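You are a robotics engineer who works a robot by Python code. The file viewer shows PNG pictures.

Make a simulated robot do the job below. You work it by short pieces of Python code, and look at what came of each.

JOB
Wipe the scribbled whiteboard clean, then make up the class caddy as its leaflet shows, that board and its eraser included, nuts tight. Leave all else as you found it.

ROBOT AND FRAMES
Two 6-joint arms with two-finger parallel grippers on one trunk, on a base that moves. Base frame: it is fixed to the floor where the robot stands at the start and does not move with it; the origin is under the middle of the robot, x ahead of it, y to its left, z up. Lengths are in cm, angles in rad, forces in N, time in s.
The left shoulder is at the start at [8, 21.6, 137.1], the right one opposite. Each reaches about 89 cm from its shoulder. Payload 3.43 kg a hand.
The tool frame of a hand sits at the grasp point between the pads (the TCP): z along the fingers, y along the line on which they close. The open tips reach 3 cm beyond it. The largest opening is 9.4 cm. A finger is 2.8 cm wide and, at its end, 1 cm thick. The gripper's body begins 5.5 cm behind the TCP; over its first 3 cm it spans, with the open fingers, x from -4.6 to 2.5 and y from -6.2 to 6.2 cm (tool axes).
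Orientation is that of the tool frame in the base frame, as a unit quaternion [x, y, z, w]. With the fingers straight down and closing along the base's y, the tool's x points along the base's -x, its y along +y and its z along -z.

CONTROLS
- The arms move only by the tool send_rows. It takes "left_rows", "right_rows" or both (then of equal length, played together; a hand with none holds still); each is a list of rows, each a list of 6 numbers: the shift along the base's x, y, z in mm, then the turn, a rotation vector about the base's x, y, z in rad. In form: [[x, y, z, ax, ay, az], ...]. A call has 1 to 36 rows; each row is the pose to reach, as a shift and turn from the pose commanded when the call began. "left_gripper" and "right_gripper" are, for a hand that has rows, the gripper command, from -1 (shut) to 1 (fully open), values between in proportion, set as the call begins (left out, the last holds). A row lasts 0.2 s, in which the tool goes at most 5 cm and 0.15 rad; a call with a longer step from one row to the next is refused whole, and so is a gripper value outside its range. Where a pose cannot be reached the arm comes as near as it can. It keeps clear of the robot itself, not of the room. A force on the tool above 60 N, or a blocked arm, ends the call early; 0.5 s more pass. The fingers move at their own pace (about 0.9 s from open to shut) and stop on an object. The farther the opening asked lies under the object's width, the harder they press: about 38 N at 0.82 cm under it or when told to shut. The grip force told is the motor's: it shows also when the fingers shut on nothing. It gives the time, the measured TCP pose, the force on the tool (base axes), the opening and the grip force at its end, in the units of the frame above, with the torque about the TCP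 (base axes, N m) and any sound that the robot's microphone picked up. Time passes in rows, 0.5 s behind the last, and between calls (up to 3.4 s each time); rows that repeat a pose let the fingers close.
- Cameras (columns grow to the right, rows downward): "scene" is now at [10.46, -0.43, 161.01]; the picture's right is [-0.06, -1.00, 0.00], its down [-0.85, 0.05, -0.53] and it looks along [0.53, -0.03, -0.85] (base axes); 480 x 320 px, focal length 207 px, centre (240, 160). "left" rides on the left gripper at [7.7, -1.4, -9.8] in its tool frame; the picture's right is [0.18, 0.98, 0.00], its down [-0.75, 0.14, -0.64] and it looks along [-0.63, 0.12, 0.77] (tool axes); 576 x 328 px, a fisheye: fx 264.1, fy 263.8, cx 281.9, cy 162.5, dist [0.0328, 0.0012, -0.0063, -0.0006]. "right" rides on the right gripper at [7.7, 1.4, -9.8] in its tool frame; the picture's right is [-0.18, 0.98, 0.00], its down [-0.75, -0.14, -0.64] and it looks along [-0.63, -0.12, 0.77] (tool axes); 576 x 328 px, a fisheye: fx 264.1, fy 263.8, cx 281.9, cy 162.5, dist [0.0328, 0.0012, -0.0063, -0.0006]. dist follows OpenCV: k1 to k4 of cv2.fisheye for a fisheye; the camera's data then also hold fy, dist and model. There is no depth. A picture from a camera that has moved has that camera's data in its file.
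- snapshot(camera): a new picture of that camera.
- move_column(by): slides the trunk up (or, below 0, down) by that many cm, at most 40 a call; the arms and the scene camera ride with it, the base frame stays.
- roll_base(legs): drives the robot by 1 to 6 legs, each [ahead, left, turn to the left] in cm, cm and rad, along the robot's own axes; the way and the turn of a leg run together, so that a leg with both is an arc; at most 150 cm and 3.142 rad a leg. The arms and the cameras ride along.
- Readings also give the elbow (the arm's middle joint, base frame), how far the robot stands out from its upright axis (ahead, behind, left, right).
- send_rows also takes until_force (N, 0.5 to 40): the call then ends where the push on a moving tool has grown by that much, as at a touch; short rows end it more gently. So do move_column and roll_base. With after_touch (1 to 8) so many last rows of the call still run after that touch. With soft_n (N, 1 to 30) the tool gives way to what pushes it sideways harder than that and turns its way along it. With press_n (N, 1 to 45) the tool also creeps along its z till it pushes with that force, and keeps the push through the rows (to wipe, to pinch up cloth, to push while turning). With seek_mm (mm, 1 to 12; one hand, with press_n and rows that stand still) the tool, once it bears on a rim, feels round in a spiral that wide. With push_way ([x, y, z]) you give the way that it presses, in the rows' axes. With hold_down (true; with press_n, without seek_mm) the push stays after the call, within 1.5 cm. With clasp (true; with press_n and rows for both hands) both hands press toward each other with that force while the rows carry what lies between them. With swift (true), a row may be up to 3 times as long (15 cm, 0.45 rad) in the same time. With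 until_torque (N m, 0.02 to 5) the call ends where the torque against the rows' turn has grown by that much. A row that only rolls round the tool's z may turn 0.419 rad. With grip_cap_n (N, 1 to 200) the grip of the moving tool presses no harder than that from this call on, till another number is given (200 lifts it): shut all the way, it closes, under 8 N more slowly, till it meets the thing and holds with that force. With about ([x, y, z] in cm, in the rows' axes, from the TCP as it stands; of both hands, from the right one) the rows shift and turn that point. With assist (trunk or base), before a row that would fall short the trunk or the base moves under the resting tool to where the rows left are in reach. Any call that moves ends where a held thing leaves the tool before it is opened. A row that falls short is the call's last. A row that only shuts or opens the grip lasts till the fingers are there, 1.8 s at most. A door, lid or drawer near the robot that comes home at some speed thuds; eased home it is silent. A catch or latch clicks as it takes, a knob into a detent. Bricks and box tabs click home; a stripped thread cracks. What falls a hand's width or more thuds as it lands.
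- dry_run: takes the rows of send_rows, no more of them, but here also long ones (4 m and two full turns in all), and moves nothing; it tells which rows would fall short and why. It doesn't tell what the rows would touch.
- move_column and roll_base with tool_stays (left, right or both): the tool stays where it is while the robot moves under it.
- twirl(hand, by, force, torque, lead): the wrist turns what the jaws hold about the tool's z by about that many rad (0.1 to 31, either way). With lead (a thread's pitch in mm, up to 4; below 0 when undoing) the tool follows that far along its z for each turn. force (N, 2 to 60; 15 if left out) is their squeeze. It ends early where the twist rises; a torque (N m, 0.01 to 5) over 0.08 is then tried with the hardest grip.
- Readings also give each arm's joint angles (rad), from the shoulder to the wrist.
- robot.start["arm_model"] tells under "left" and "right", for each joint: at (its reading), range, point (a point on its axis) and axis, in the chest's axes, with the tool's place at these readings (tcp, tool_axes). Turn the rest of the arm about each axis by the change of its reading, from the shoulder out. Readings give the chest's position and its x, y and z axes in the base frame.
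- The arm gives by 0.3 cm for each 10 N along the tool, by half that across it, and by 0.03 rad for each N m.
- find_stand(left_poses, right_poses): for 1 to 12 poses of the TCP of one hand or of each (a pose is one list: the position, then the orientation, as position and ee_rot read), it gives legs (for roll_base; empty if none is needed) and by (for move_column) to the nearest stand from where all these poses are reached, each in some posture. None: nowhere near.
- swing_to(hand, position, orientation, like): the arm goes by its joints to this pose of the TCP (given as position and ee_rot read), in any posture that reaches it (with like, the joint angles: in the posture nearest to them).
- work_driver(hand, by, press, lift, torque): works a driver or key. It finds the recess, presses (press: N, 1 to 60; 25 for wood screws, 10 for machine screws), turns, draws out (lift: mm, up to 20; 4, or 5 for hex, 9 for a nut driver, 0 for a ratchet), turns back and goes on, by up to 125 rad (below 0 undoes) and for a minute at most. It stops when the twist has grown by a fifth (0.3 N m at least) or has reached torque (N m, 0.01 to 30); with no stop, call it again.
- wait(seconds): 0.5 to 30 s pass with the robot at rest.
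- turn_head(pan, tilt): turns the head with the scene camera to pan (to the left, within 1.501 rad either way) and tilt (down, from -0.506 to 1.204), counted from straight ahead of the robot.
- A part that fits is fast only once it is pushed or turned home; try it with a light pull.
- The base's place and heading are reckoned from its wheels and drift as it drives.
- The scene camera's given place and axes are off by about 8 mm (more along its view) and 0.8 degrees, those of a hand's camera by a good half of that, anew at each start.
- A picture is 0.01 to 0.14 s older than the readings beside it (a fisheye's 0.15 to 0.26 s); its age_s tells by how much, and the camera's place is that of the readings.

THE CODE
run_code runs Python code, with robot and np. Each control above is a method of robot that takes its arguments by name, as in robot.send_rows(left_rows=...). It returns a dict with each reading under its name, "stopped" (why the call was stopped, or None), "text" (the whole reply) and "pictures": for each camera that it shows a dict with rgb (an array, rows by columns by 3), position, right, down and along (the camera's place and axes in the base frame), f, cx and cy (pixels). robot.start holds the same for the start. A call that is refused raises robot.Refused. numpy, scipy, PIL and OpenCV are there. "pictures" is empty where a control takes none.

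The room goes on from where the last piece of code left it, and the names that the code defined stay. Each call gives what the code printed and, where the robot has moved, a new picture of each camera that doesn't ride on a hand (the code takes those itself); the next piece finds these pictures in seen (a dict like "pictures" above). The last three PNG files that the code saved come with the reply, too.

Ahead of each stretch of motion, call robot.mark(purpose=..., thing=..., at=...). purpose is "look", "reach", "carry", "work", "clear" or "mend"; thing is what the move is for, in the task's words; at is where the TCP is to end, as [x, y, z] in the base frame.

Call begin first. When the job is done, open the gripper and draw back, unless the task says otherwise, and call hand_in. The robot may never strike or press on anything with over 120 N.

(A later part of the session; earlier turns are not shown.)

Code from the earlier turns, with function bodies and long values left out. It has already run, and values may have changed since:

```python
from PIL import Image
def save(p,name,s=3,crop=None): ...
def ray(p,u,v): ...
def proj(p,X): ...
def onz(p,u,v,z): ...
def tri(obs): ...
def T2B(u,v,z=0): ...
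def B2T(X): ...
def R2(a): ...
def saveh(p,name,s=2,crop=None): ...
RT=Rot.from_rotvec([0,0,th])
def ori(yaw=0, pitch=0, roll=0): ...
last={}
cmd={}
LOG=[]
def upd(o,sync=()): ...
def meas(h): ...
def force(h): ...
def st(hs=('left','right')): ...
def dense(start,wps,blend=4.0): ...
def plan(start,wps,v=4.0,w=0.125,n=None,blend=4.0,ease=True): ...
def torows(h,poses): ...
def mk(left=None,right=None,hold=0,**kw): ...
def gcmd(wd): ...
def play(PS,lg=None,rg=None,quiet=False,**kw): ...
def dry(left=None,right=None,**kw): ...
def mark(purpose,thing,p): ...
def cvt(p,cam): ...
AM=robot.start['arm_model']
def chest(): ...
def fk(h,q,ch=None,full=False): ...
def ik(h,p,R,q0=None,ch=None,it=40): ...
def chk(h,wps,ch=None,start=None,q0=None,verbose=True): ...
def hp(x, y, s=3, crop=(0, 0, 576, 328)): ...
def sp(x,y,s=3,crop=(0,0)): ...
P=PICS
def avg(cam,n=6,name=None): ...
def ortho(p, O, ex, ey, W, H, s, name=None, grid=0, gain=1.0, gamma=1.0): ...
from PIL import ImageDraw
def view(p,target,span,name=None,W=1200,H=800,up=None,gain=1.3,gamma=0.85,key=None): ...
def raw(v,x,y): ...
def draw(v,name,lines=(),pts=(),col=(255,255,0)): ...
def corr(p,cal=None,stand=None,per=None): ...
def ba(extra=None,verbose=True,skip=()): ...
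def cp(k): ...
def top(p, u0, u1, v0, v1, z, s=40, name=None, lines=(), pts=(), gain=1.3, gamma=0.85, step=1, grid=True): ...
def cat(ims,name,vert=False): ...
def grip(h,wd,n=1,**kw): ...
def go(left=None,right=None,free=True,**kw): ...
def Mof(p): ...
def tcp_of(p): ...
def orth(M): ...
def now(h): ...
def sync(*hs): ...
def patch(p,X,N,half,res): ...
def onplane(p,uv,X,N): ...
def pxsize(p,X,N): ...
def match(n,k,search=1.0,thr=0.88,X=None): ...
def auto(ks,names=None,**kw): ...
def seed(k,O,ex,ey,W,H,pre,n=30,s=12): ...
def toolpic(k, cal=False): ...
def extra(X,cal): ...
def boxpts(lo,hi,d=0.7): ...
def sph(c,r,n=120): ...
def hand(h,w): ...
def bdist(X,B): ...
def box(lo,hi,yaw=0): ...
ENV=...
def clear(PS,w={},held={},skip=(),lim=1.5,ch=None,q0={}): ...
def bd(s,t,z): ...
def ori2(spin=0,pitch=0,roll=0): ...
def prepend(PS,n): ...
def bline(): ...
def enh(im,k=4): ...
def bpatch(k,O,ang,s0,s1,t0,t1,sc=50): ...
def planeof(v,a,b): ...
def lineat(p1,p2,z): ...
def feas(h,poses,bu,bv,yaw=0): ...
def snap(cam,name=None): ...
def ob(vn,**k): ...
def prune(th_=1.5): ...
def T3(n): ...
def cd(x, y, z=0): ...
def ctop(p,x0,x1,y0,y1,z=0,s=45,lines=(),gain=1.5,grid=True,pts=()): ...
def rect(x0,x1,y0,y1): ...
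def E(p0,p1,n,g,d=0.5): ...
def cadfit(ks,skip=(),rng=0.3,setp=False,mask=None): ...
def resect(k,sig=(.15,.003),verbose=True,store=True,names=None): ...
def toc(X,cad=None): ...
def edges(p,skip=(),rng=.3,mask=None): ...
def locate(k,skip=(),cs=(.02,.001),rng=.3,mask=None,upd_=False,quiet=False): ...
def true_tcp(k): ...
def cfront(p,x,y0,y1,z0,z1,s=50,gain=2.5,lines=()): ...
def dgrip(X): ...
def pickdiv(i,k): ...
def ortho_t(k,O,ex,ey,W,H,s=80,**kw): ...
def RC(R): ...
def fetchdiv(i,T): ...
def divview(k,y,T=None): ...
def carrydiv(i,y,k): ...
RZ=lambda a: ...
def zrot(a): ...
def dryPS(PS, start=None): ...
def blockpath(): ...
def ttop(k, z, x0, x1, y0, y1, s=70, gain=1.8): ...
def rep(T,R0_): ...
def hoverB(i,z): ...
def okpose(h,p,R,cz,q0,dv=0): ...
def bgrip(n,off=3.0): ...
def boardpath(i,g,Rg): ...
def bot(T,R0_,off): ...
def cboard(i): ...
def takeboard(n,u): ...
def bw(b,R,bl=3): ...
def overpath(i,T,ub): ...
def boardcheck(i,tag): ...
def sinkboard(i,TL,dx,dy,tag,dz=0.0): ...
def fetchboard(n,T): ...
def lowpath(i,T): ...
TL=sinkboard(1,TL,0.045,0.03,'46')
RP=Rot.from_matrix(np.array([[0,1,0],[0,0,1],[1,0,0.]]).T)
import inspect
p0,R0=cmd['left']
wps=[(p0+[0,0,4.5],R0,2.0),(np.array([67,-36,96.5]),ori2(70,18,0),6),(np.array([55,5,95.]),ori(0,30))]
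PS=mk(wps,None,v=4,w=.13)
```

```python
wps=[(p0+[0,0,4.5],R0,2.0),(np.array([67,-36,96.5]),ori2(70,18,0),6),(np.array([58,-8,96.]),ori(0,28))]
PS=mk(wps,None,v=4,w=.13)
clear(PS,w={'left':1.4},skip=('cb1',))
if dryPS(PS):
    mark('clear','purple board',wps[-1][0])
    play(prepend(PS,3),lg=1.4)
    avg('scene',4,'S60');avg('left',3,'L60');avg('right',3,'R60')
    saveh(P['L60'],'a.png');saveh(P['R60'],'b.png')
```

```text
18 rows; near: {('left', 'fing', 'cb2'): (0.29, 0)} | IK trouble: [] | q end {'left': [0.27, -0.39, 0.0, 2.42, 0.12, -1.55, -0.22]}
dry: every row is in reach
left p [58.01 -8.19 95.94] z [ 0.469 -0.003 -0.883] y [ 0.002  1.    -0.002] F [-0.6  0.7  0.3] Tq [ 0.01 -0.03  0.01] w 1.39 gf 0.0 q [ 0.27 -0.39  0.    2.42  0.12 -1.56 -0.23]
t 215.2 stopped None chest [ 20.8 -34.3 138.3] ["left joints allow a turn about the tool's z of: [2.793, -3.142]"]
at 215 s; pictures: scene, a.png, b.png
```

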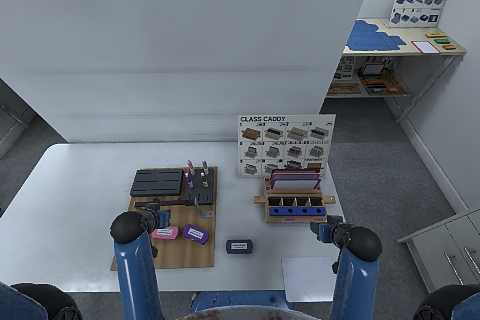

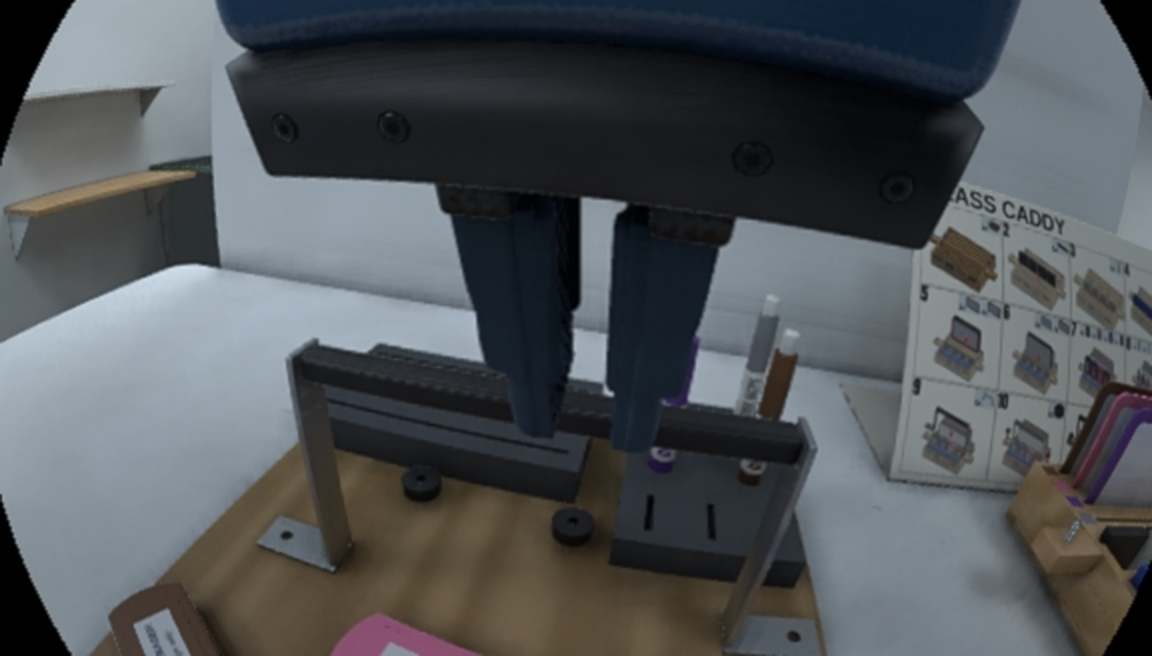

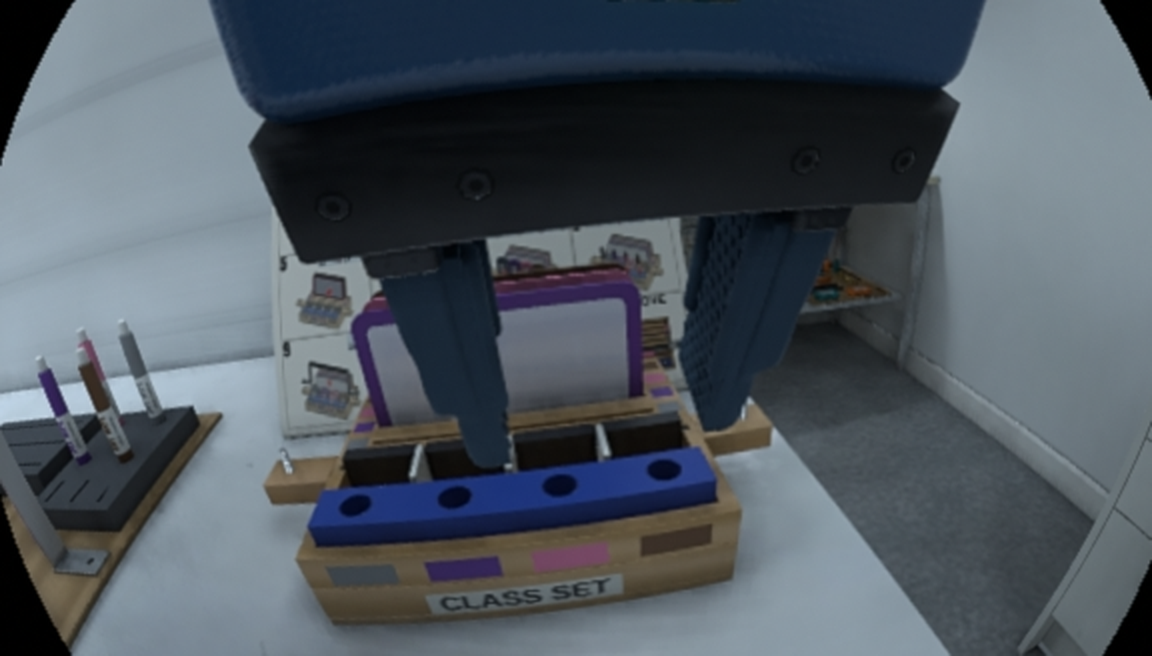

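```python
m=AM['right']
for i in range(7): print(i,np.round(m['point'][i],1),np.round(m['axis'][i],2),np.round(m['range'][i],2),m['at'][i])
print(m['tcp'])
print(last['text'][:1800])
print(RP.as_matrix().round(2))
c,C=chest()
for back in (22,26,30,34):
  for cz in (130,134,138.3):
    ch=(np.array([20.8-back,-38.0,cz]),C)
    out=[]
    for u,z in ((27,75.3),(33.3,75.3),(33.3,85)):
        q,e,mg,j=ik('right',np.array([u,-59.6,z]),RP,[-0.05,-0.3,0,0.95,0.03,0.9,1.55],ch,it=100)
        out.append((q.round(2).tolist(),round(e,2),round(mg,2),j))
    print(back,cz,out)
```

```text
0 [  8.  -21.6  10.2] [ 0.  0. -1.] [-1.87  1.87] 0.06056
1 [  8.  -21.6   0. ] [-0.06 -1.    0.  ] [-1.15  2.16] 0.42953
2 [ 12.5 -21.8  -9.9] [0. 0. 0.] [0. 0.] 0.0
3 [ 26.4 -22.7 -31.4] [-0.06 -1.    0.  ] [0.03 2.57] 1.47114
4 [ 37.2 -23.3 -31.6] [ 0.94 -0.06  0.32] [-2.86  2.86] 0.0
5 [ 57.6 -24.6 -24.6] [-0.06 -1.    0.  ] [-2.01  2.01] -1.90049
6 [ 57.6 -24.6 -31.6] [ 0. -0. -1.] [-3.  3.] -0.06056
[57.59, -24.57, -45.1]
time: 215.2
left_position: [45.55, 36.84, 95.94]
left_ee_rot: [-0.386, 0.89, 0.095, 0.222]
left_wrist_force: [-0.9, 0.0, 0.3]
left_torque: [0.03, -0.01, 0.01]
left_gripper_width: 1.39
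left_grip_force: 0.0
left_joint angles: [0.272, -0.391, 0.0, 2.419, 0.12, -1.555, -0.227]
left_elbow: [24.64, 3.35, 103.36]
right_position: [81.07, -2.89, 95.51]
right_ee_rot: [-0.388, 0.891, 0.094, 0.217]
right_wrist_force: [-0.4, -0.7, -0.3]
right_torque: [0.0, -0.02, 0.0]
right_gripper_width: 5.25
right_grip_force: 0.1
right_joint angles: [0.302, -0.513, 0.0, 2.478, 0.145, -1.511, -0.3]
right_elbow: [47.49, -24.4, 104.76]
left joints allow a turn about the tool's z of: [2.793, -3.142]
trunk travel left (down, up): [-71.5, 12.5]
robot x, y, heading: [39.59, -8.12, 0.799]
stands out: [39.3, 41.1, 31.8, 35.3]
chest position: [39.28, -8.14, 138.27]
chest axes: [[0.6972, 0.7169, -0.0002], [-0.7169, 0.6972, 0.0], [0.0001, 0.0002, 1.0]]
head pan, tilt: [0.0, 0.948]
[[0. 0. 1.]
 [1. 0. 0.]
 [0. 1. 0.]]
22 130 [([-0.47, -0.69, 0.0, 1.51, 0.61, 0.86, 1.14], np.float64(0.02), np.float64(0.46), 1), ([-0.04, -0.57, 0.0, 1.49, 0.03, 0.65, 1.54], np.float64(0.0), np.float64(0.58), 1), ([-0.04, -0.73, 0.0, 1.91, 0.05, 0.39, 1.52], np.float64(0.0), np.float64(0.42), 1)]
22 134 [([-0.51, -0.6, 0.0, 1.3, 0.61, 0.97, 1.19], np.float64(0.02), np.float64(0.55), 1), ([-0.04, -0.48, 0.0, 1.28, 0.03, 0.78, 1.55], np.float64(0.0), np.float64(0.67), 1), ([-0.04, -0.67, 0.0, 1.75, 0.04, 0.5, 1.53], np.float64(0.0), np.float64(0.48), 1)]
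22 138.3 [([-0.54, -0.47, 0.0, 1.02, 0.59, 1.1, 1.28], np.float64(0.01), np.float64(0.68), 1), ([-0.04, -0.36, 0.0, 0.99, 0.03, 0.94, 1.56], np.float64(0.0), np.float64(0.79), 1), ([-0.04, -0.6, 0.0, 1.56, 0.04, 0.61, 1.54], np.float64(0.0), np.float64(0.55), 1)]
26 130 [([-0.05, -0.62, 0.0, 1.5, 0.05, 0.69, 1.53], np.float64(0.0), np.float64(0.53), 1), ([-0.03, -0.49, 0.0, 1.46, 0.02, 0.6, 1.55], np.float64(0.0), np.float64(0.67), 1), ([-0.03, -0.63, 0.0, 1.88, 0.04, 0.32, 1.53], np.float64(0.0), np.float64(0.52), 1)]
26 134 [([-0.05, -0.53, 0.0, 1.29, 0.04, 0.81, 1.54], np.float64(0.0), np.float64(0.62), 1), ([-0.03, -0.4, 0.0, 1.24, 0.02, 0.73, 1.56], np.float64(0.0), np.float64(0.75), 1), ([-0.03, -0.58, 0.0, 1.72, 0.03, 0.43, 1.54], np.float64(0.0), np.float64(0.57), 1)]
26 138.3 [([-0.05, -0.4, 0.0, 1.01, 0.04, 0.97, 1.55], np.float64(0.0), np.float64(0.75), 1), ([-0.03, -0.28, 0.0, 0.95, 0.02, 0.9, 1.56], np.float64(0.0), np.float64(0.87), 1), ([-0.03, -0.51, 0.0, 1.53, 0.02, 0.56, 1.55], np.float64(0.0), np.float64(0.64), 1)]
30 130 [([-0.04, -0.54, 0.0, 1.48, 0.03, 0.63, 1.55], np.float64(0.0), np.float64(0.62), 1), ([-0.03, -0.4, 0.0, 1.41, 0.02, 0.55, 1.56], np.float64(0.0), np.float64(0.76), 1), ([-0.03, -0.53, 0.0, 1.84, 0.03, 0.27, 1.54], np.float64(0.0), np.float64(0.62), 1)]
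30 134 [([-0.04, -0.45, 0.0, 1.26, 0.02, 0.76, 1.55], np.float64(0.0), np.float64(0.7), 1), ([-0.03, -0.31, 0.0, 1.19, 0.01, 0.69, 1.56], np.float64(0.0), np.float64(0.84), 1), ([-0.03, -0.48, 0.0, 1.68, 0.02, 0.38, 1.55], np.float64(0.0), np.float64(0.67), 1)]
30 138.3 [([-0.04, -0.33, 0.0, 0.98, 0.02, 0.92, 1.56], np.float64(0.0), np.float64(0.83), 1), ([-0.03, -0.19, 0.0, 0.88, 0.01, 0.87, 1.56], np.float64(0.01), np.float64(0.85), 3), ([-0.03, -0.42, 0.0, 1.48, 0.02, 0.51, 1.55], np.float64(0.0), np.float64(0.73), 1)]
34 130 [([-0.03, -0.45, 0.0, 1.44, 0.02, 0.58, 1.55], np.float64(0.0), np.float64(0.7), 1), ([-0.03, -0.3, 0.0, 1.35, 0.01, 0.52, 1.56], np.float64(0.0), np.float64(0.85), 1), ([-0.03, -0.43, 0.0, 1.78, 0.03, 0.22, 1.54], np.float64(0.0), np.float64(0.72), 1)]
34 134 [([-0.03, -0.36, 0.0, 1.22, 0.02, 0.71, 1.56], np.float64(0.0), np.float64(0.79), 1), ([-0.03, -0.22, 0.0, 1.12, 0.01, 0.67, 1.56], np.float64(0.0), np.float64(0.93), 1), ([-0.03, -0.39, 0.0, 1.62, 0.02, 0.34, 1.55], np.float64(0.0), np.float64(0.77), 1)]
34 138.3 [([-0.03, -0.24, 0.0, 0.92, 0.01, 0.89, 1.56], np.float64(0.0), np.float64(0.89), 3), ([-0.03, -0.08, 0.0, 0.79, 0.01, 0.87, 1.56], np.float64(0.0), np.float64(0.75), 3), ([-0.03, -0.33, 0.0, 1.42, 0.02, 0.47, 1.56], np.float64(0.0), np.float64(0.83), 1)]
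at 215 s; pictures: none, as the robot has not moved
```

```python
for k,p in P.items():
    if p.get('cam')=='scene': print(k,p['position'].round(0),np.round(np.degrees(np.arctan2(p['along'][1],p['along'][0]))),p['along'][2].round(2),end=' | ')
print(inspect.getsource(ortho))
```

```text
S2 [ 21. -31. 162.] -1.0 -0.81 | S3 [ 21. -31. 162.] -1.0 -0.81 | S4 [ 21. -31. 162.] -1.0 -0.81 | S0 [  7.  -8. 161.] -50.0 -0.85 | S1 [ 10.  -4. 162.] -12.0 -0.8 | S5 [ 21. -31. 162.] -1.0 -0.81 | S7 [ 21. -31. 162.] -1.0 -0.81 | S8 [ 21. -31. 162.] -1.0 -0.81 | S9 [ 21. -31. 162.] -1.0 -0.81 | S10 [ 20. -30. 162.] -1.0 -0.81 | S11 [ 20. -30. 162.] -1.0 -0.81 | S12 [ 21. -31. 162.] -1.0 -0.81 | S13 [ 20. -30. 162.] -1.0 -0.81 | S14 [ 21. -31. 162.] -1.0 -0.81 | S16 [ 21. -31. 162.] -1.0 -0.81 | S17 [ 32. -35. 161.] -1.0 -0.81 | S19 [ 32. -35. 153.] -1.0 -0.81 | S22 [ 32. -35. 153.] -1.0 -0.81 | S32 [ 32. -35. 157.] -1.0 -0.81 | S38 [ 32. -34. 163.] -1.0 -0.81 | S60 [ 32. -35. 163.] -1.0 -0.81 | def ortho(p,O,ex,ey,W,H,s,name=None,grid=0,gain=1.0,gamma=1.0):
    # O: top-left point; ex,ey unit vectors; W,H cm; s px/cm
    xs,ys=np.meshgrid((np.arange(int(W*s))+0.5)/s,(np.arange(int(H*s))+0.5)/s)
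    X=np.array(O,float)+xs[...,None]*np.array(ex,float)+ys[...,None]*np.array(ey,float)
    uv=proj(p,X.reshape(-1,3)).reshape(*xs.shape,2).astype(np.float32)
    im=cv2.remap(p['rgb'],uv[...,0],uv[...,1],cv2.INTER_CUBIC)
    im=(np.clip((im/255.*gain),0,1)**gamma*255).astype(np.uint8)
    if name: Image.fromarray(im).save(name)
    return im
at 215 s; pictures: none, as the robot has not moved
```

```python
mark('look','floor behind the robot',cmd['right'][0])
o=robot.turn_head(pan=-1.5,tilt=0.95);upd(o)
p=avg('scene',2,'Sback')
Image.fromarray(p['rgb']).resize((1200,800),Image.LANCZOS).save('a.png')
top(p,-90,90,-200,-20,0,5,'b',step=20)
```

```text
at 217 s; pictures: scene, a.png, b.png
```

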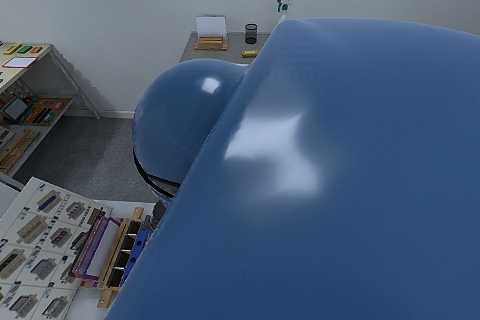

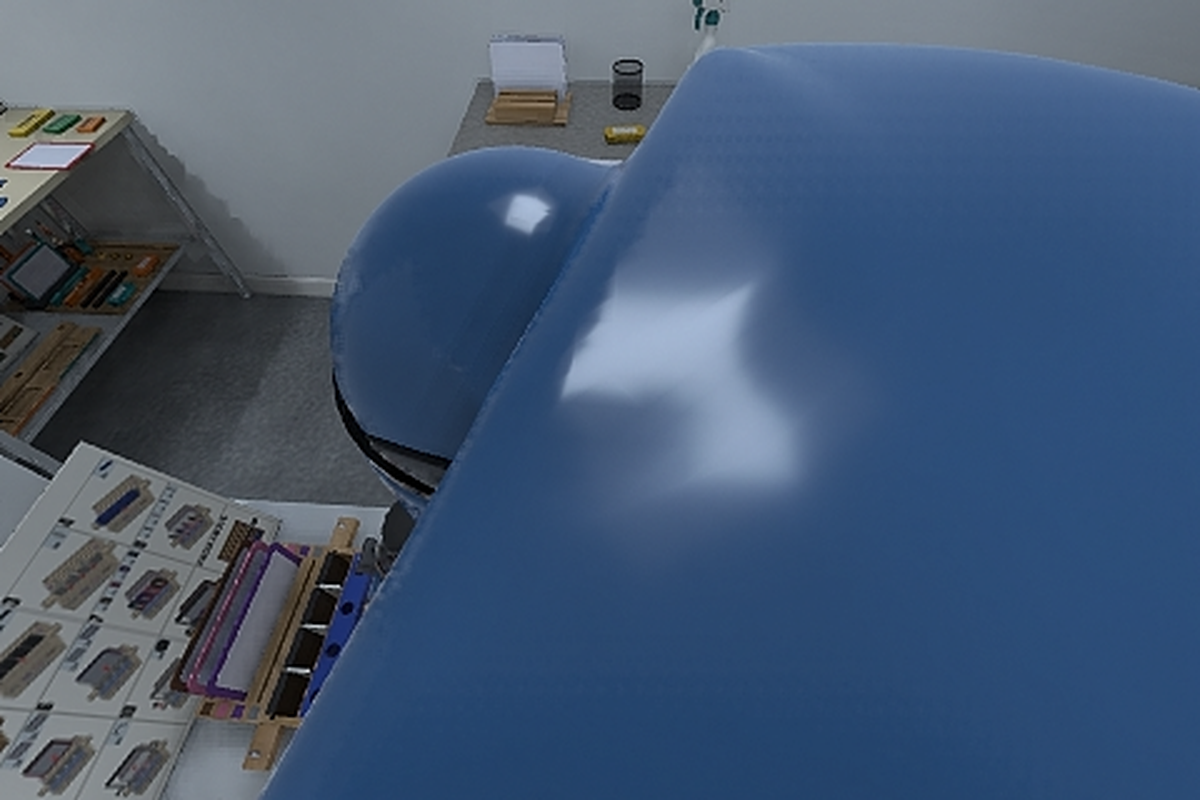

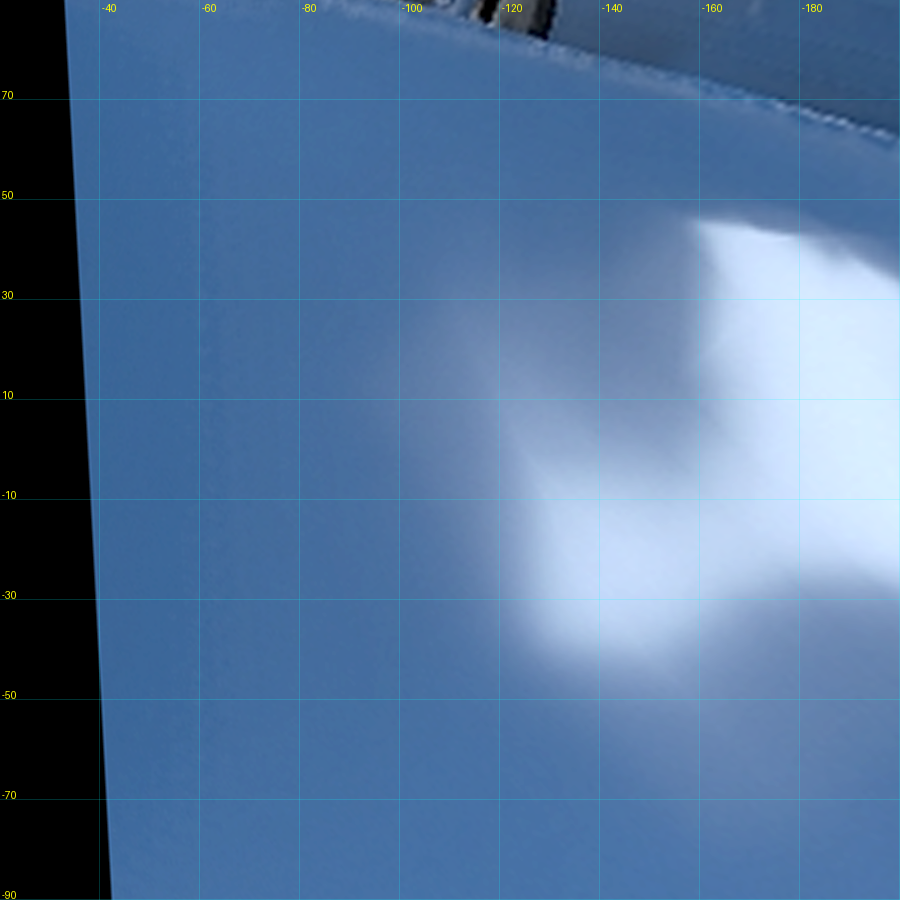

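```python
mark('reach','wiped whiteboard',(27,-59.6,75.3))
o=robot.turn_head(pan=0.0,tilt=0.95);upd(o)
c,C=chest();d=C.T@np.array([-30,-3.7,0]);hd=np.arctan2(C[1,0],C[0,0]);print(d,hd)
o=robot.roll_base(legs=[[float(d[0]),float(d[1]),0.0]]);upd(o);st();print(o['text'][-400:])
CUR=3;sync()
avg('scene',5,'S61');avg('left',4,'L61');avg('right',4,'R61')
saveh(P['L61'],'a.png');saveh(P['R61'],'b.png')
```

```text
[-29.916  -4.329   0.   ] -0.02097636389931609
left p [ 27.69 -11.91  96.12] z [ 0.467 -0.003 -0.884] y [ 0.003  1.    -0.001] F [-0.  -0.8 -0.5] Tq [ 0.04 -0.01  0.01] w 1.39 gf 0.1 q [ 0.27 -0.39  0.    2.42  0.12 -1.56 -0.22]
right p [ 22.79 -64.96  95.59] z [ 0.461 -0.001 -0.887] y [-0.001  1.    -0.002] F [-0.7 -0.3  0.4] Tq [-0.   -0.01  0.01] w 5.25 gf 0.1 q [ 0.3  -0.51  0.    2.48  0.14 -1.51 -0.3 ]
t 221.7 stopped None chest [ -9.6 -38.1 138.4] []
rce: 0.1
right_joint angles: [0.302, -0.513, 0.0, 2.478, 0.145, -1.511, -0.3]
right_elbow: [29.72, -49.26, 104.78]
trunk travel left (down, up): [-71.5, 12.5]
robot x, y, heading: [21.32, -33.1, 0.791]
stands out: [39.2, 38.0, 35.3, 35.8]
chest position: [21.33, -32.96, 138.35]
chest axes: [[0.6982, 0.7159, 0.0013], [-0.7159, 0.6982, 0.0001], [-0.0008, -0.001, 1.0]]
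head pan, tilt: [-0.002, 0.951]
at 222 s; pictures: scene, a.png, b.png
```

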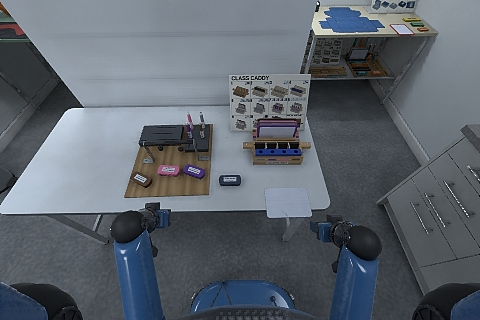

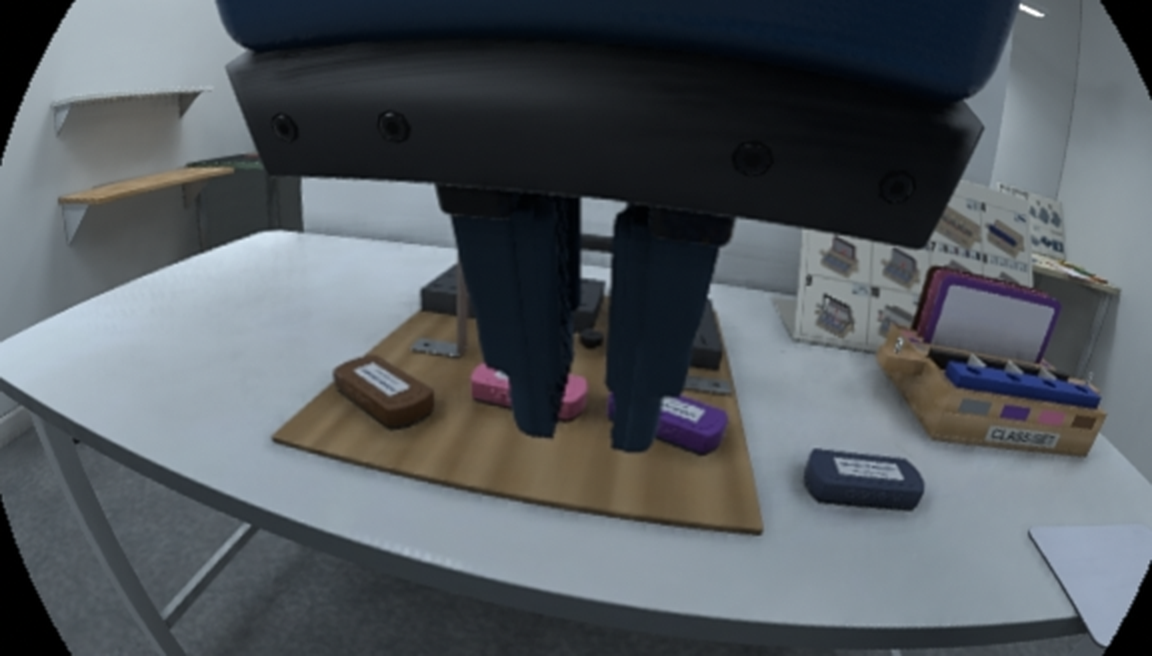

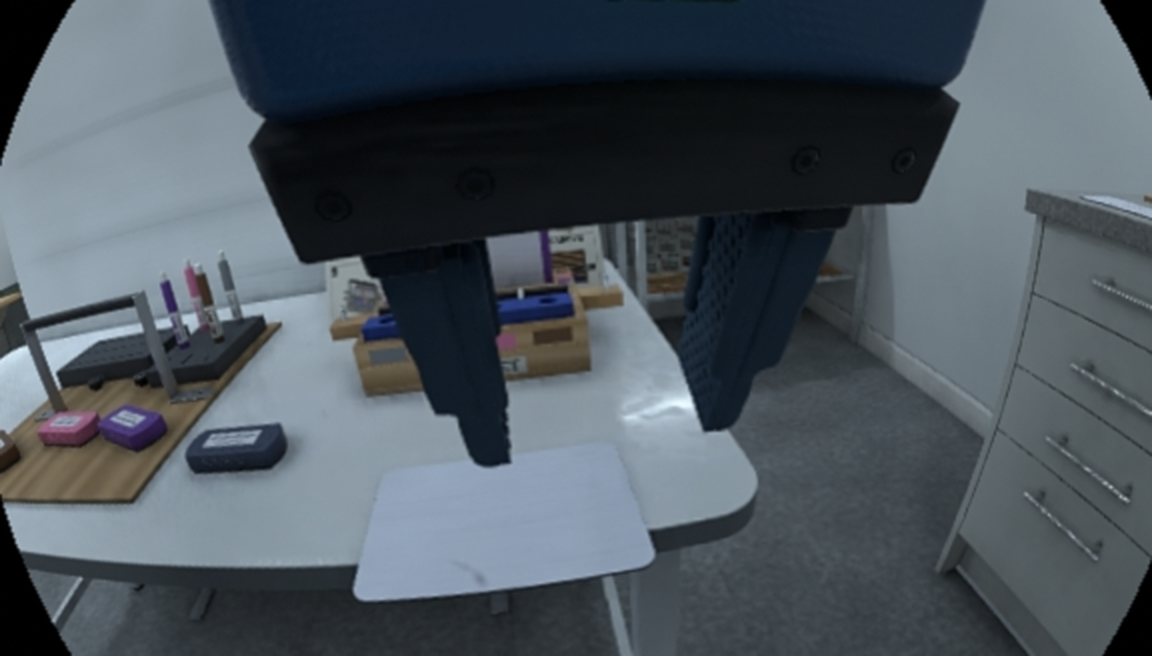

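```python
avg('right',12,'R61')
a=top(cp('R61'),31,50,-73,-46,75.35,40,gain=1.3,grid=False)
b=top(cp('S61'),31,50,-73,-46,75.35,30,gain=1.3,grid=False)
cat([a,b],'a')
# older views of the scuff
print([k for k in P if k[0] in 'RL'][:80])
```

```text
['L2', 'R2', 'R3', 'L3', 'L4', 'L0', 'R0', 'L5', 'R5', 'L6', 'R6', 'L7', 'R7', 'R8', 'L8', 'L9', 'R9', 'L10', 'R10', 'L11', 'R11', 'L12', 'R12', 'R13', 'R14', 'L14', 'L15', 'R15', 'R16', 'L17', 'R17', 'L18', 'L19', 'R19', 'L20', 'L21', 'L22', 'R22', 'L23', 'R23', 'L24', 'R24', 'R25', 'L25', 'Rd3', 'R26', 'R27', 'Rp2', 'Rd2', 'R28', 'R29', 'Rp1', 'Rd1', 'R30', 'R31', 'R32', 'L33', 'L34', 'L35', 'R35', 'L36', 'R36', 'R37', 'L38', 'R38', 'L39', 'L40', 'R40', 'L41', 'L42', 'R42', 'LhbPi', 'RhbPi', 'LgbPi', 'L43', 'R43', 'L44', 'LhbPu', 'LgbPu', 'L45']
at 222 s; pictures: a.png
```

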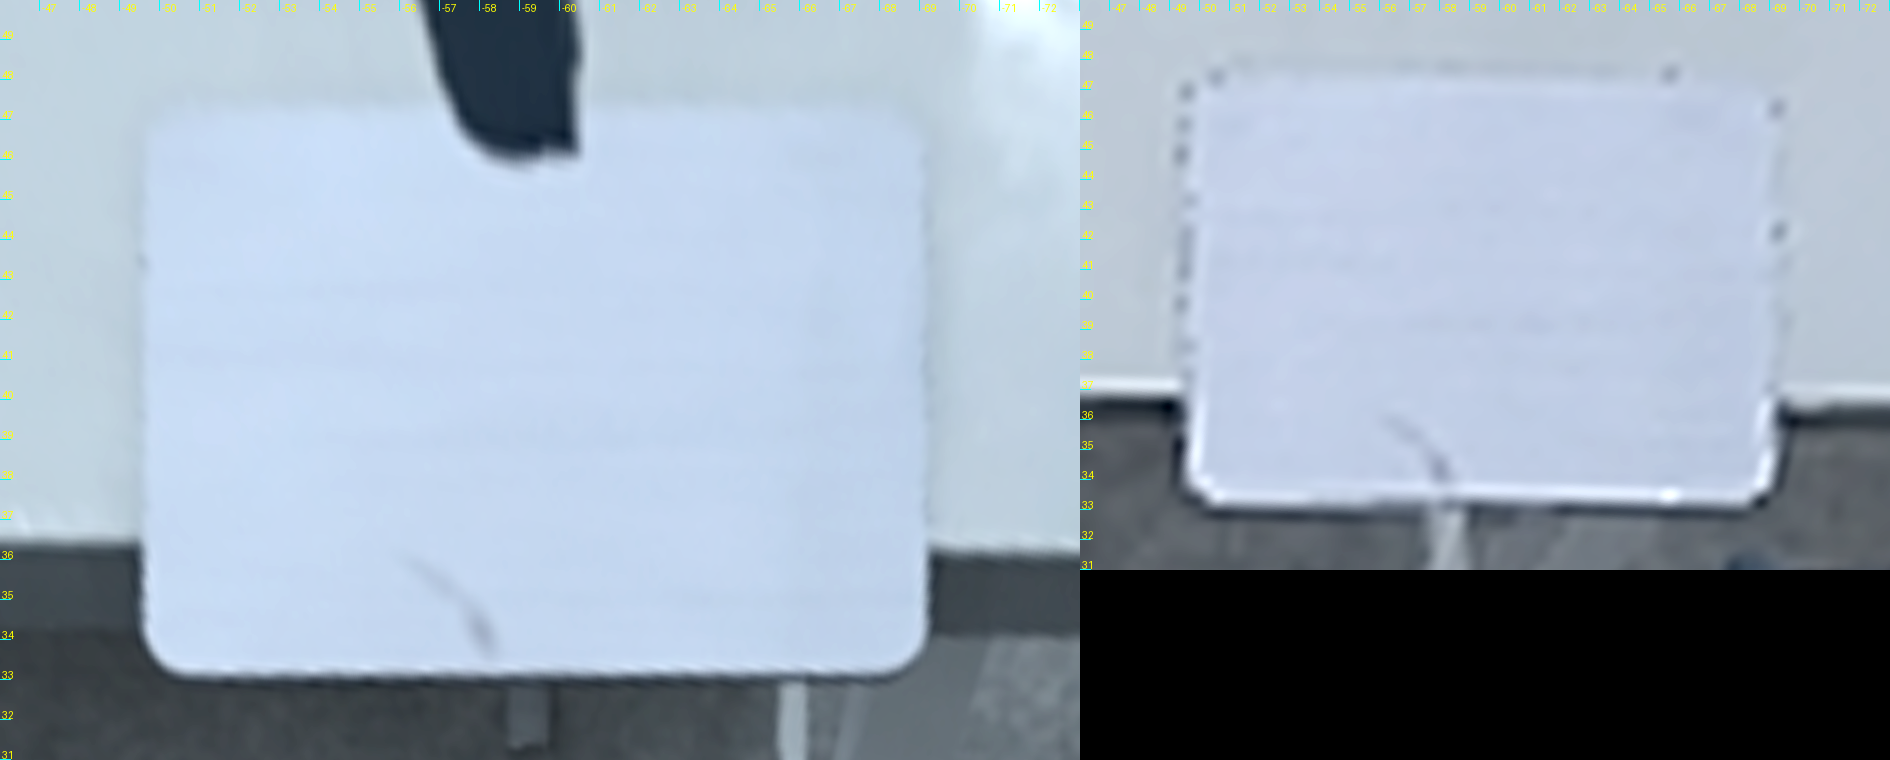

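```python
ims=[]
for k in ['R2','R3','R5','R6','R7','R8','R9','R10','R11','R12','R13','R14']:
    try: q=cp(k)
    except Exception as e: q=P[k]
    im=top(q,31,51,-73,-39,75.35,14,gain=1.3,grid=False,step=5);ImageDraw.Draw(im).text((200,10),k,fill=(255,0,0));ims.append(im)
W,H=ims[0].size;o=Image.new('RGB',(W*4,H*3))
for i,im in enumerate(ims): o.paste(im,((i%4)*W,(i//4)*H))
o.save('a.png')
```

```text
at 222 s; pictures: a.png
```

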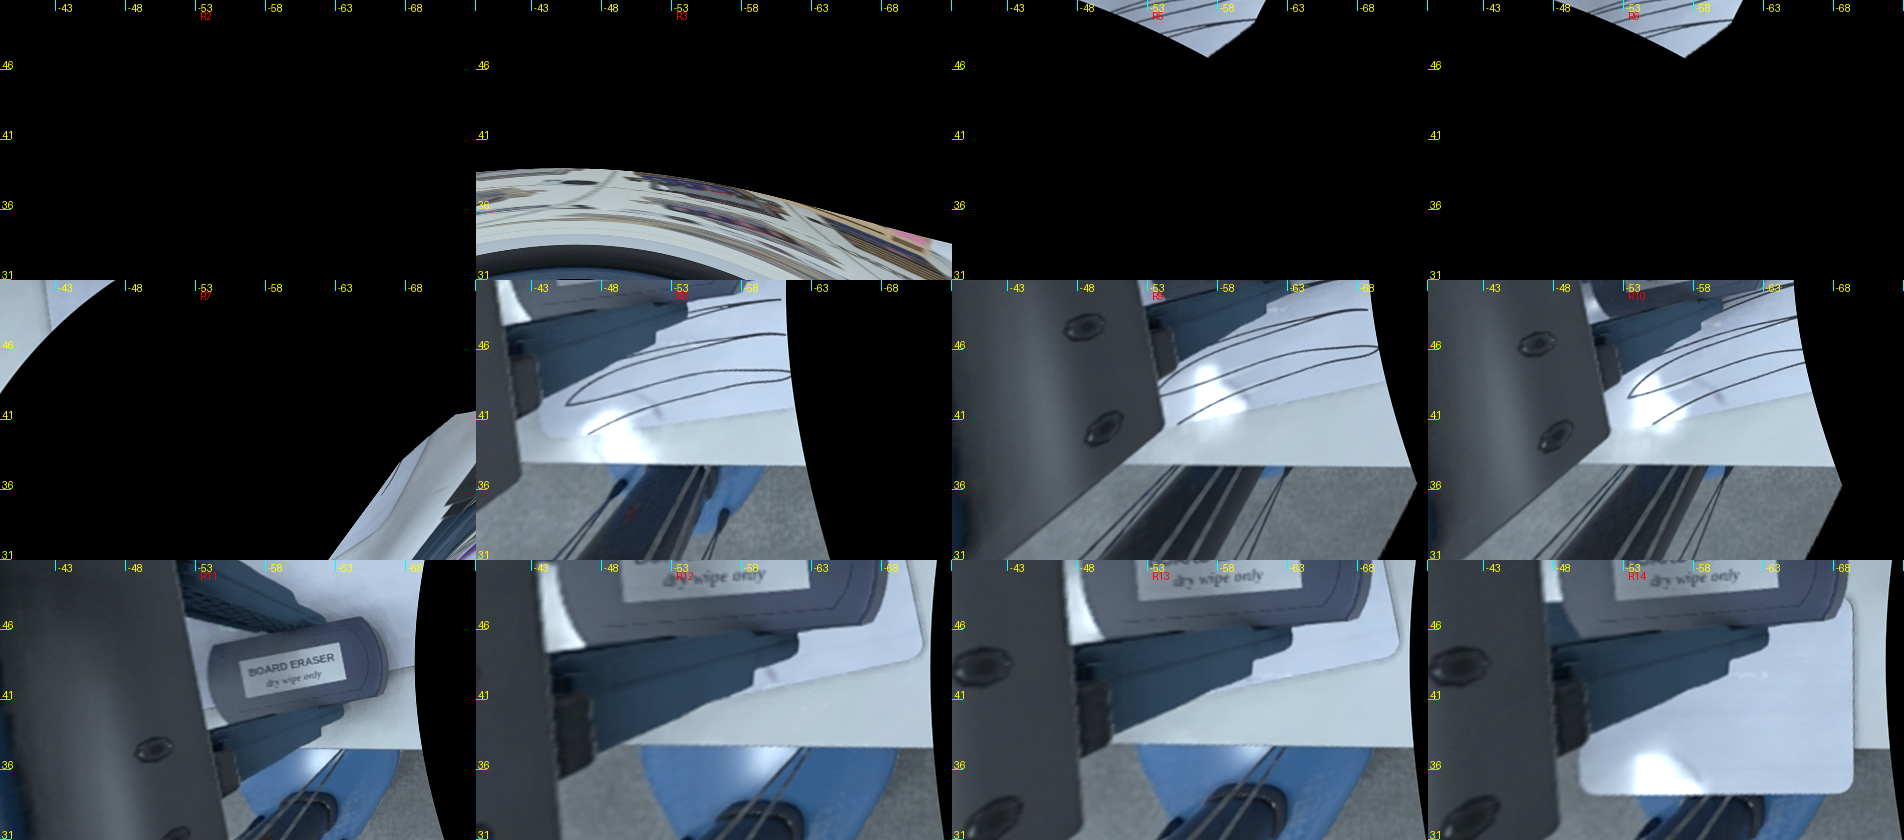

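```python
ims=[]
def enh(im):
    a=np.array(im).astype(float);m=np.median(a.reshape(-1,3),0);return Image.fromarray(np.clip((a-m)*4+170,0,255).astype(np.uint8))
for k,(u0,v0) in [('R8',(39,-58)),('R9',(40,-65)),('R10',(40,-65)),('R12',(40,-65)),('R13',(40,-65)),('L10',(40,-65)),('L12',(40,-65)),('R15',(32,-63)),('R14',(32,-63)),('R61',(31.2,-63)),('L14',(32,-63)),('L5',(39,-58))]:
    q=cp(k)
    im=enh(top(q,u0,u0+8,v0,v0+11,75.35,42,gain=1.0,gamma=1,grid=False,step=5));ImageDraw.Draw(im).text((200,10),k,fill=(255,0,0));ims.append(im)
W,H=ims[0].size;o=Image.new('RGB',(W*4,H*3))
for i,im in enumerate(ims): o.paste(im,((i%4)*W,(i//4)*H))
o.save('a.png')
```

```text
at 222 s; pictures: a.png
```

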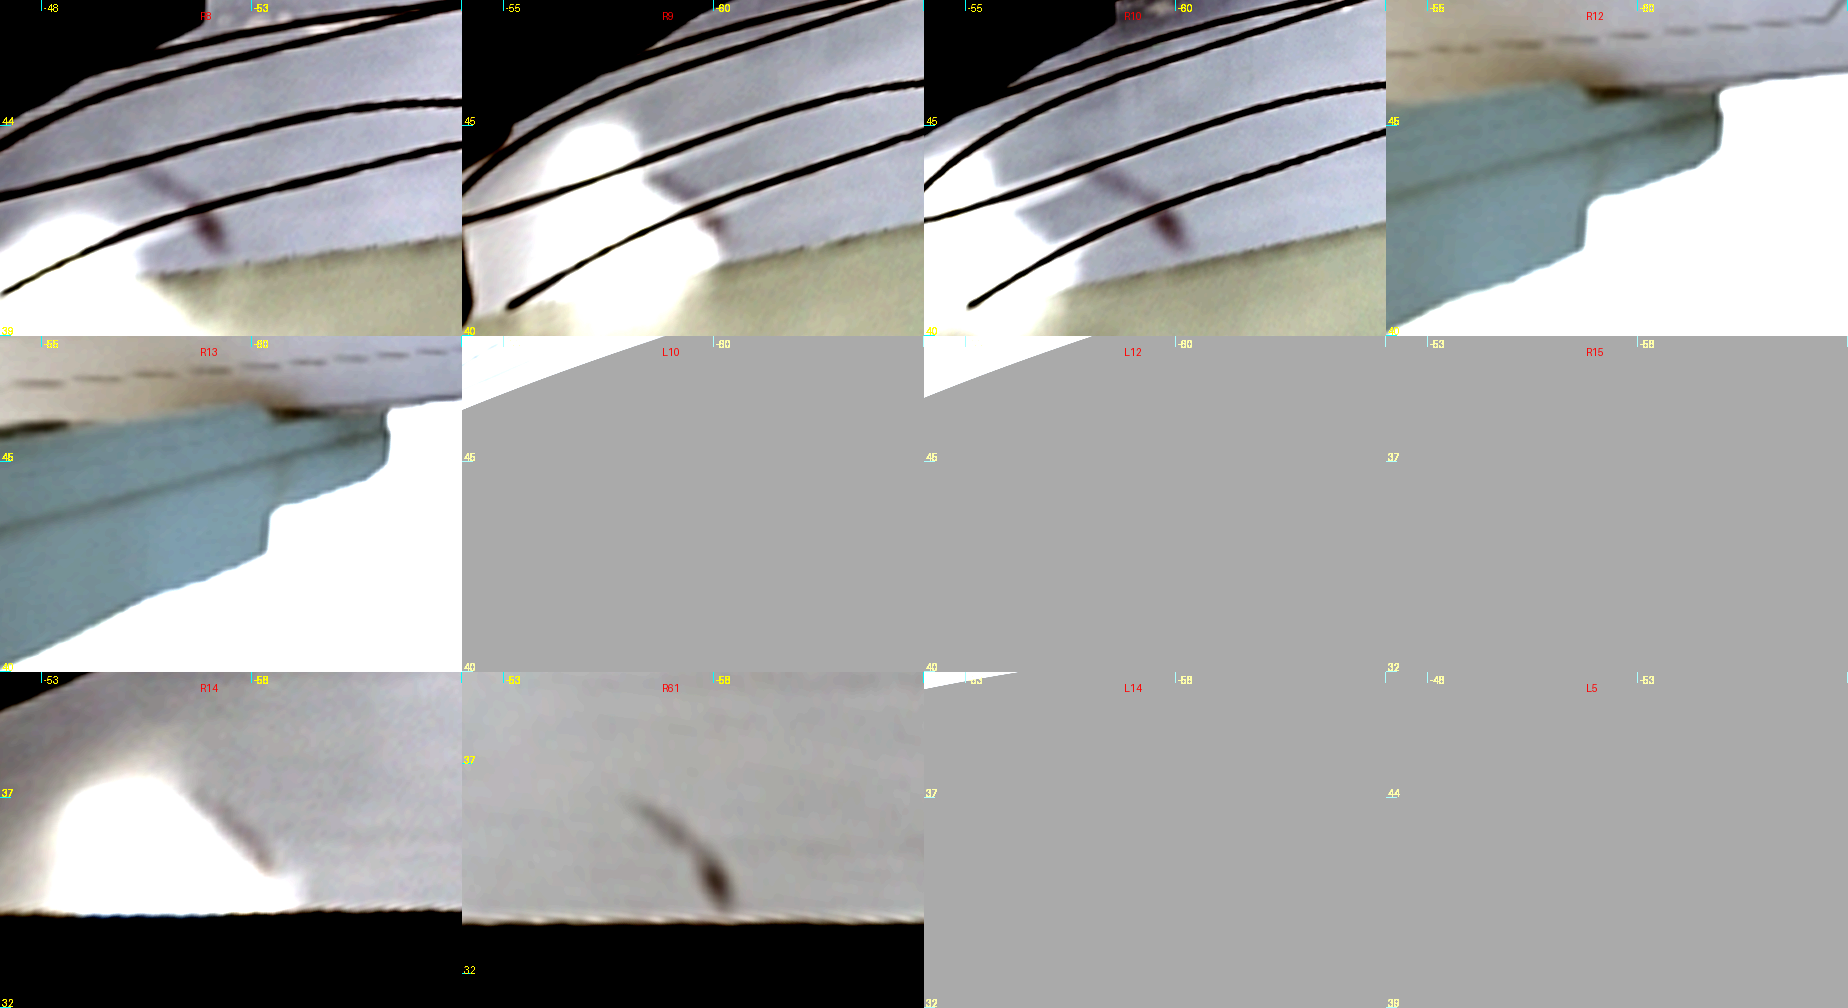

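```python
pre=np.array([27.0,-59.4,75.4])
q1,e,mg,j=ik('right',pre,RP,[-0.05,-0.3,0,0.95,0.03,0.9,1.55],it=100);q0=np.array(last['right_joint angles']);print(q1.round(2),e)
for t in np.linspace(0,1,11):
    q=q0+(q1-q0)*t;Pp,M=fk('right',q);D=hand('right',5.25);X=np.concatenate([Pp+x@M.T for x in D.values()])
    print(round(t,1),Pp.round(1),M[:,2].round(2),'max u',X[:,0].max().round(1),'min z',X[:,2].min().round(1))
# the same by rows, in the arm's plane
wps=[(np.array([24,-59.6,88.]),ori2(-40,45,0),3),(pre,RP)]
print(ori2(-90,90,0).as_matrix().round(2))
PS=mk(None,wps,v=4,w=.13);qs=clear(PS,skip=tuple(ENV));dryPS(PS)
```

```text
[-0.07 -0.32  0.    0.98  0.06  0.92  1.53] 0.0006950678039391908
0.0 [ 22.7 -65.   95.6] [ 0.46 -0.   -0.89] max u 25.3 min z 92.3
0.1 [ 26.2 -65.4  92.3] [ 0.55 -0.03 -0.83] max u 29.5 min z 88.8
0.2 [ 29.1 -65.4  89.2] [ 0.63 -0.05 -0.77] max u 33.0 min z 85.4
0.3 [ 31.3 -65.2  86.2] [ 0.71 -0.07 -0.7 ] max u 35.6 min z 82.2
0.4 [ 32.8 -64.8  83.6] [ 0.78 -0.08 -0.62] max u 37.3 min z 79.3
0.5 [ 33.6 -64.1  81.2] [ 0.85 -0.09 -0.53] max u 38.1 min z 76.7
0.6 [ 33.6 -63.3  79.2] [ 0.9  -0.09 -0.43] max u 38.0 min z 74.6
0.7 [ 33.  -62.4  77.6] [ 0.94 -0.08 -0.33] max u 37.1 min z 73.0
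0.8 [ 31.6 -61.4  76.4] [ 0.97 -0.06 -0.22] max u 35.4 min z 71.9
0.9 [ 29.6 -60.3  75.7] [ 0.99 -0.03 -0.11] max u 33.0 min z 71.1
1.0 [ 27.  -59.4  75.4] [1. 0. 0.] max u 30.0 min z 70.2
[[ 0.  0.  1.]
 [ 1.  0.  0.]
 [-0.  1. -0.]]
17 rows; near: {} | IK trouble: [('right', 14, 0.0, -0.15, 4), ('right', 15, 0.0, -0.28, 4), ('right', 16, 0.0, -0.34, 4)] | q end {'right': [-0.07, -0.32, 0.0, 0.98, 3.2, -0.92, -1.61]}
dry: right hand would fall short: row 15, 16, 17 (row 15: joint 4 at its end (1 is at the shoulder); short by 0.6 cm and 0.052 rad; another posture of the arm reaches the last pose; with assist the robot looks for a place from which the rows are in reach)
at 222 s; pictures: scene
```

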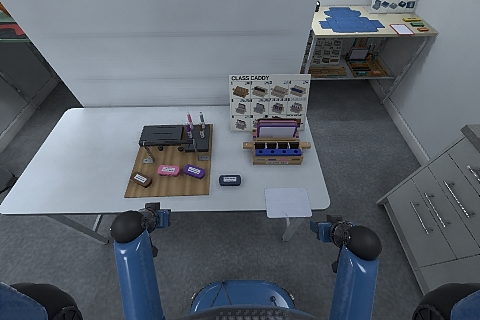

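```python
ENV['wb']=box((33.1,-69.25,75.05),(47.2,-49.55,75.35))
tb=box((36.3,-80,71.5),(100,40,75.05))
for tgt in [(21,-59.4,82),(22,-59.4,84),(20,-59.4,80),(24,-59.4,84)]:
    q1,e,mg,j=ik('right',np.array(tgt,float),RP,[-0.05,-0.3,0,0.95,0.03,0.9,1.55],it=100);dm=99
    for t in np.linspace(0,1,21):
        q=q0+(q1-q0)*t;Pp,M=fk('right',q);D=hand('right',5.25);X=np.concatenate([Pp+x@M.T for x in D.values()])
        dm=min(dm,bdist(X,ENV['wb']).min(),bdist(X,tb).min())
    print(tgt,q1.round(2),round(e,3),'min dist',dm.round(1))
```

```text
(21, -59.4, 82) [-0.18 -0.61  0.    1.42  0.23  0.77  1.41] 0.008 min dist 4.8
(22, -59.4, 84) [-0.14 -0.64  0.    1.52  0.18  0.7   1.44] 0.009 min dist 6.0
(20, -59.4, 80) [-0.28 -0.58  0.    1.32  0.35  0.87  1.34] 0.007 min dist 3.8
(24, -59.4, 84) [-0.09 -0.6   0.    1.51  0.12  0.66  1.48] 0.009 min dist 5.4
at 222 s; pictures: none, as the robot has not moved
```

```python
def swing(h,p,R,like):
    o=robot.swing_to(hand=h,position=[float(x) for x in T2B(*p)],orientation=[float(x) for x in (RT*R).as_quat()],like=[float(x) for x in like]);upd(o);cmd[h]=(np.array(p,float),R);LOG.append(o['text']);st((h,));return o
tgt=np.array((22,-59.4,84.));q1,e,mg,j=ik('right',tgt,RP,[-0.05,-0.3,0,0.95,0.03,0.9,1.55],it=100)
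mark('reach','wiped whiteboard',(32.5,-59.4,75.3))
swing('right',tgt,RP,q1)
avg('right',3,'R62')
PS=mk(None,[(np.array([24.5,-59.4,75.4]),RP,3),(np.array([28.3,-59.4,75.4]),RP)],v=3)
clear(PS,lim=3)
if dryPS(PS) and abs(last['right_joint angles'][4])<0.6:
    play(PS,rg=2.6)
    avg('right',6,'R63');saveh(P['R63'],'a.png');saveh(P['R62'],'b.png')
```

```text
right p [ 22.09 -59.31  84.19] z [ 1.    -0.003  0.   ] y [-0.    -0.003  1.   ] F [0.7 0.1 0.4] Tq [ 0.01 -0.03  0.02] w 5.25 gf 0.0 q [-0.16 -0.64  0.    1.52  0.21  0.7   1.41]
t 225.3 stopped None chest [ -9.3 -38.1 138.3] []
7 rows; near: {('right', 'fing', 'wb'): (2.9, 6)} | IK trouble: [] | q end {'right': [-0.07, -0.3, 0.0, 0.97, 0.06, 0.9, 1.53]}
dry: every row is in reach
right p [ 28.3  -59.31  75.31] z [ 1.    -0.003  0.   ] y [-0.    -0.003  1.   ] F [-0.8 -0.  -0.2] Tq [ 0.03 -0.02 -0.02] w 2.63 gf 0.0 q [-0.08 -0.3   0.    0.96  0.08  0.91  1.52]
t 227.1 stopped None chest [ -9.3 -38.1 138.3] ["right joints allow a turn about the tool's z of: [1.396, -4.538]"]
at 227 s; pictures: scene, a.png, b.png
```

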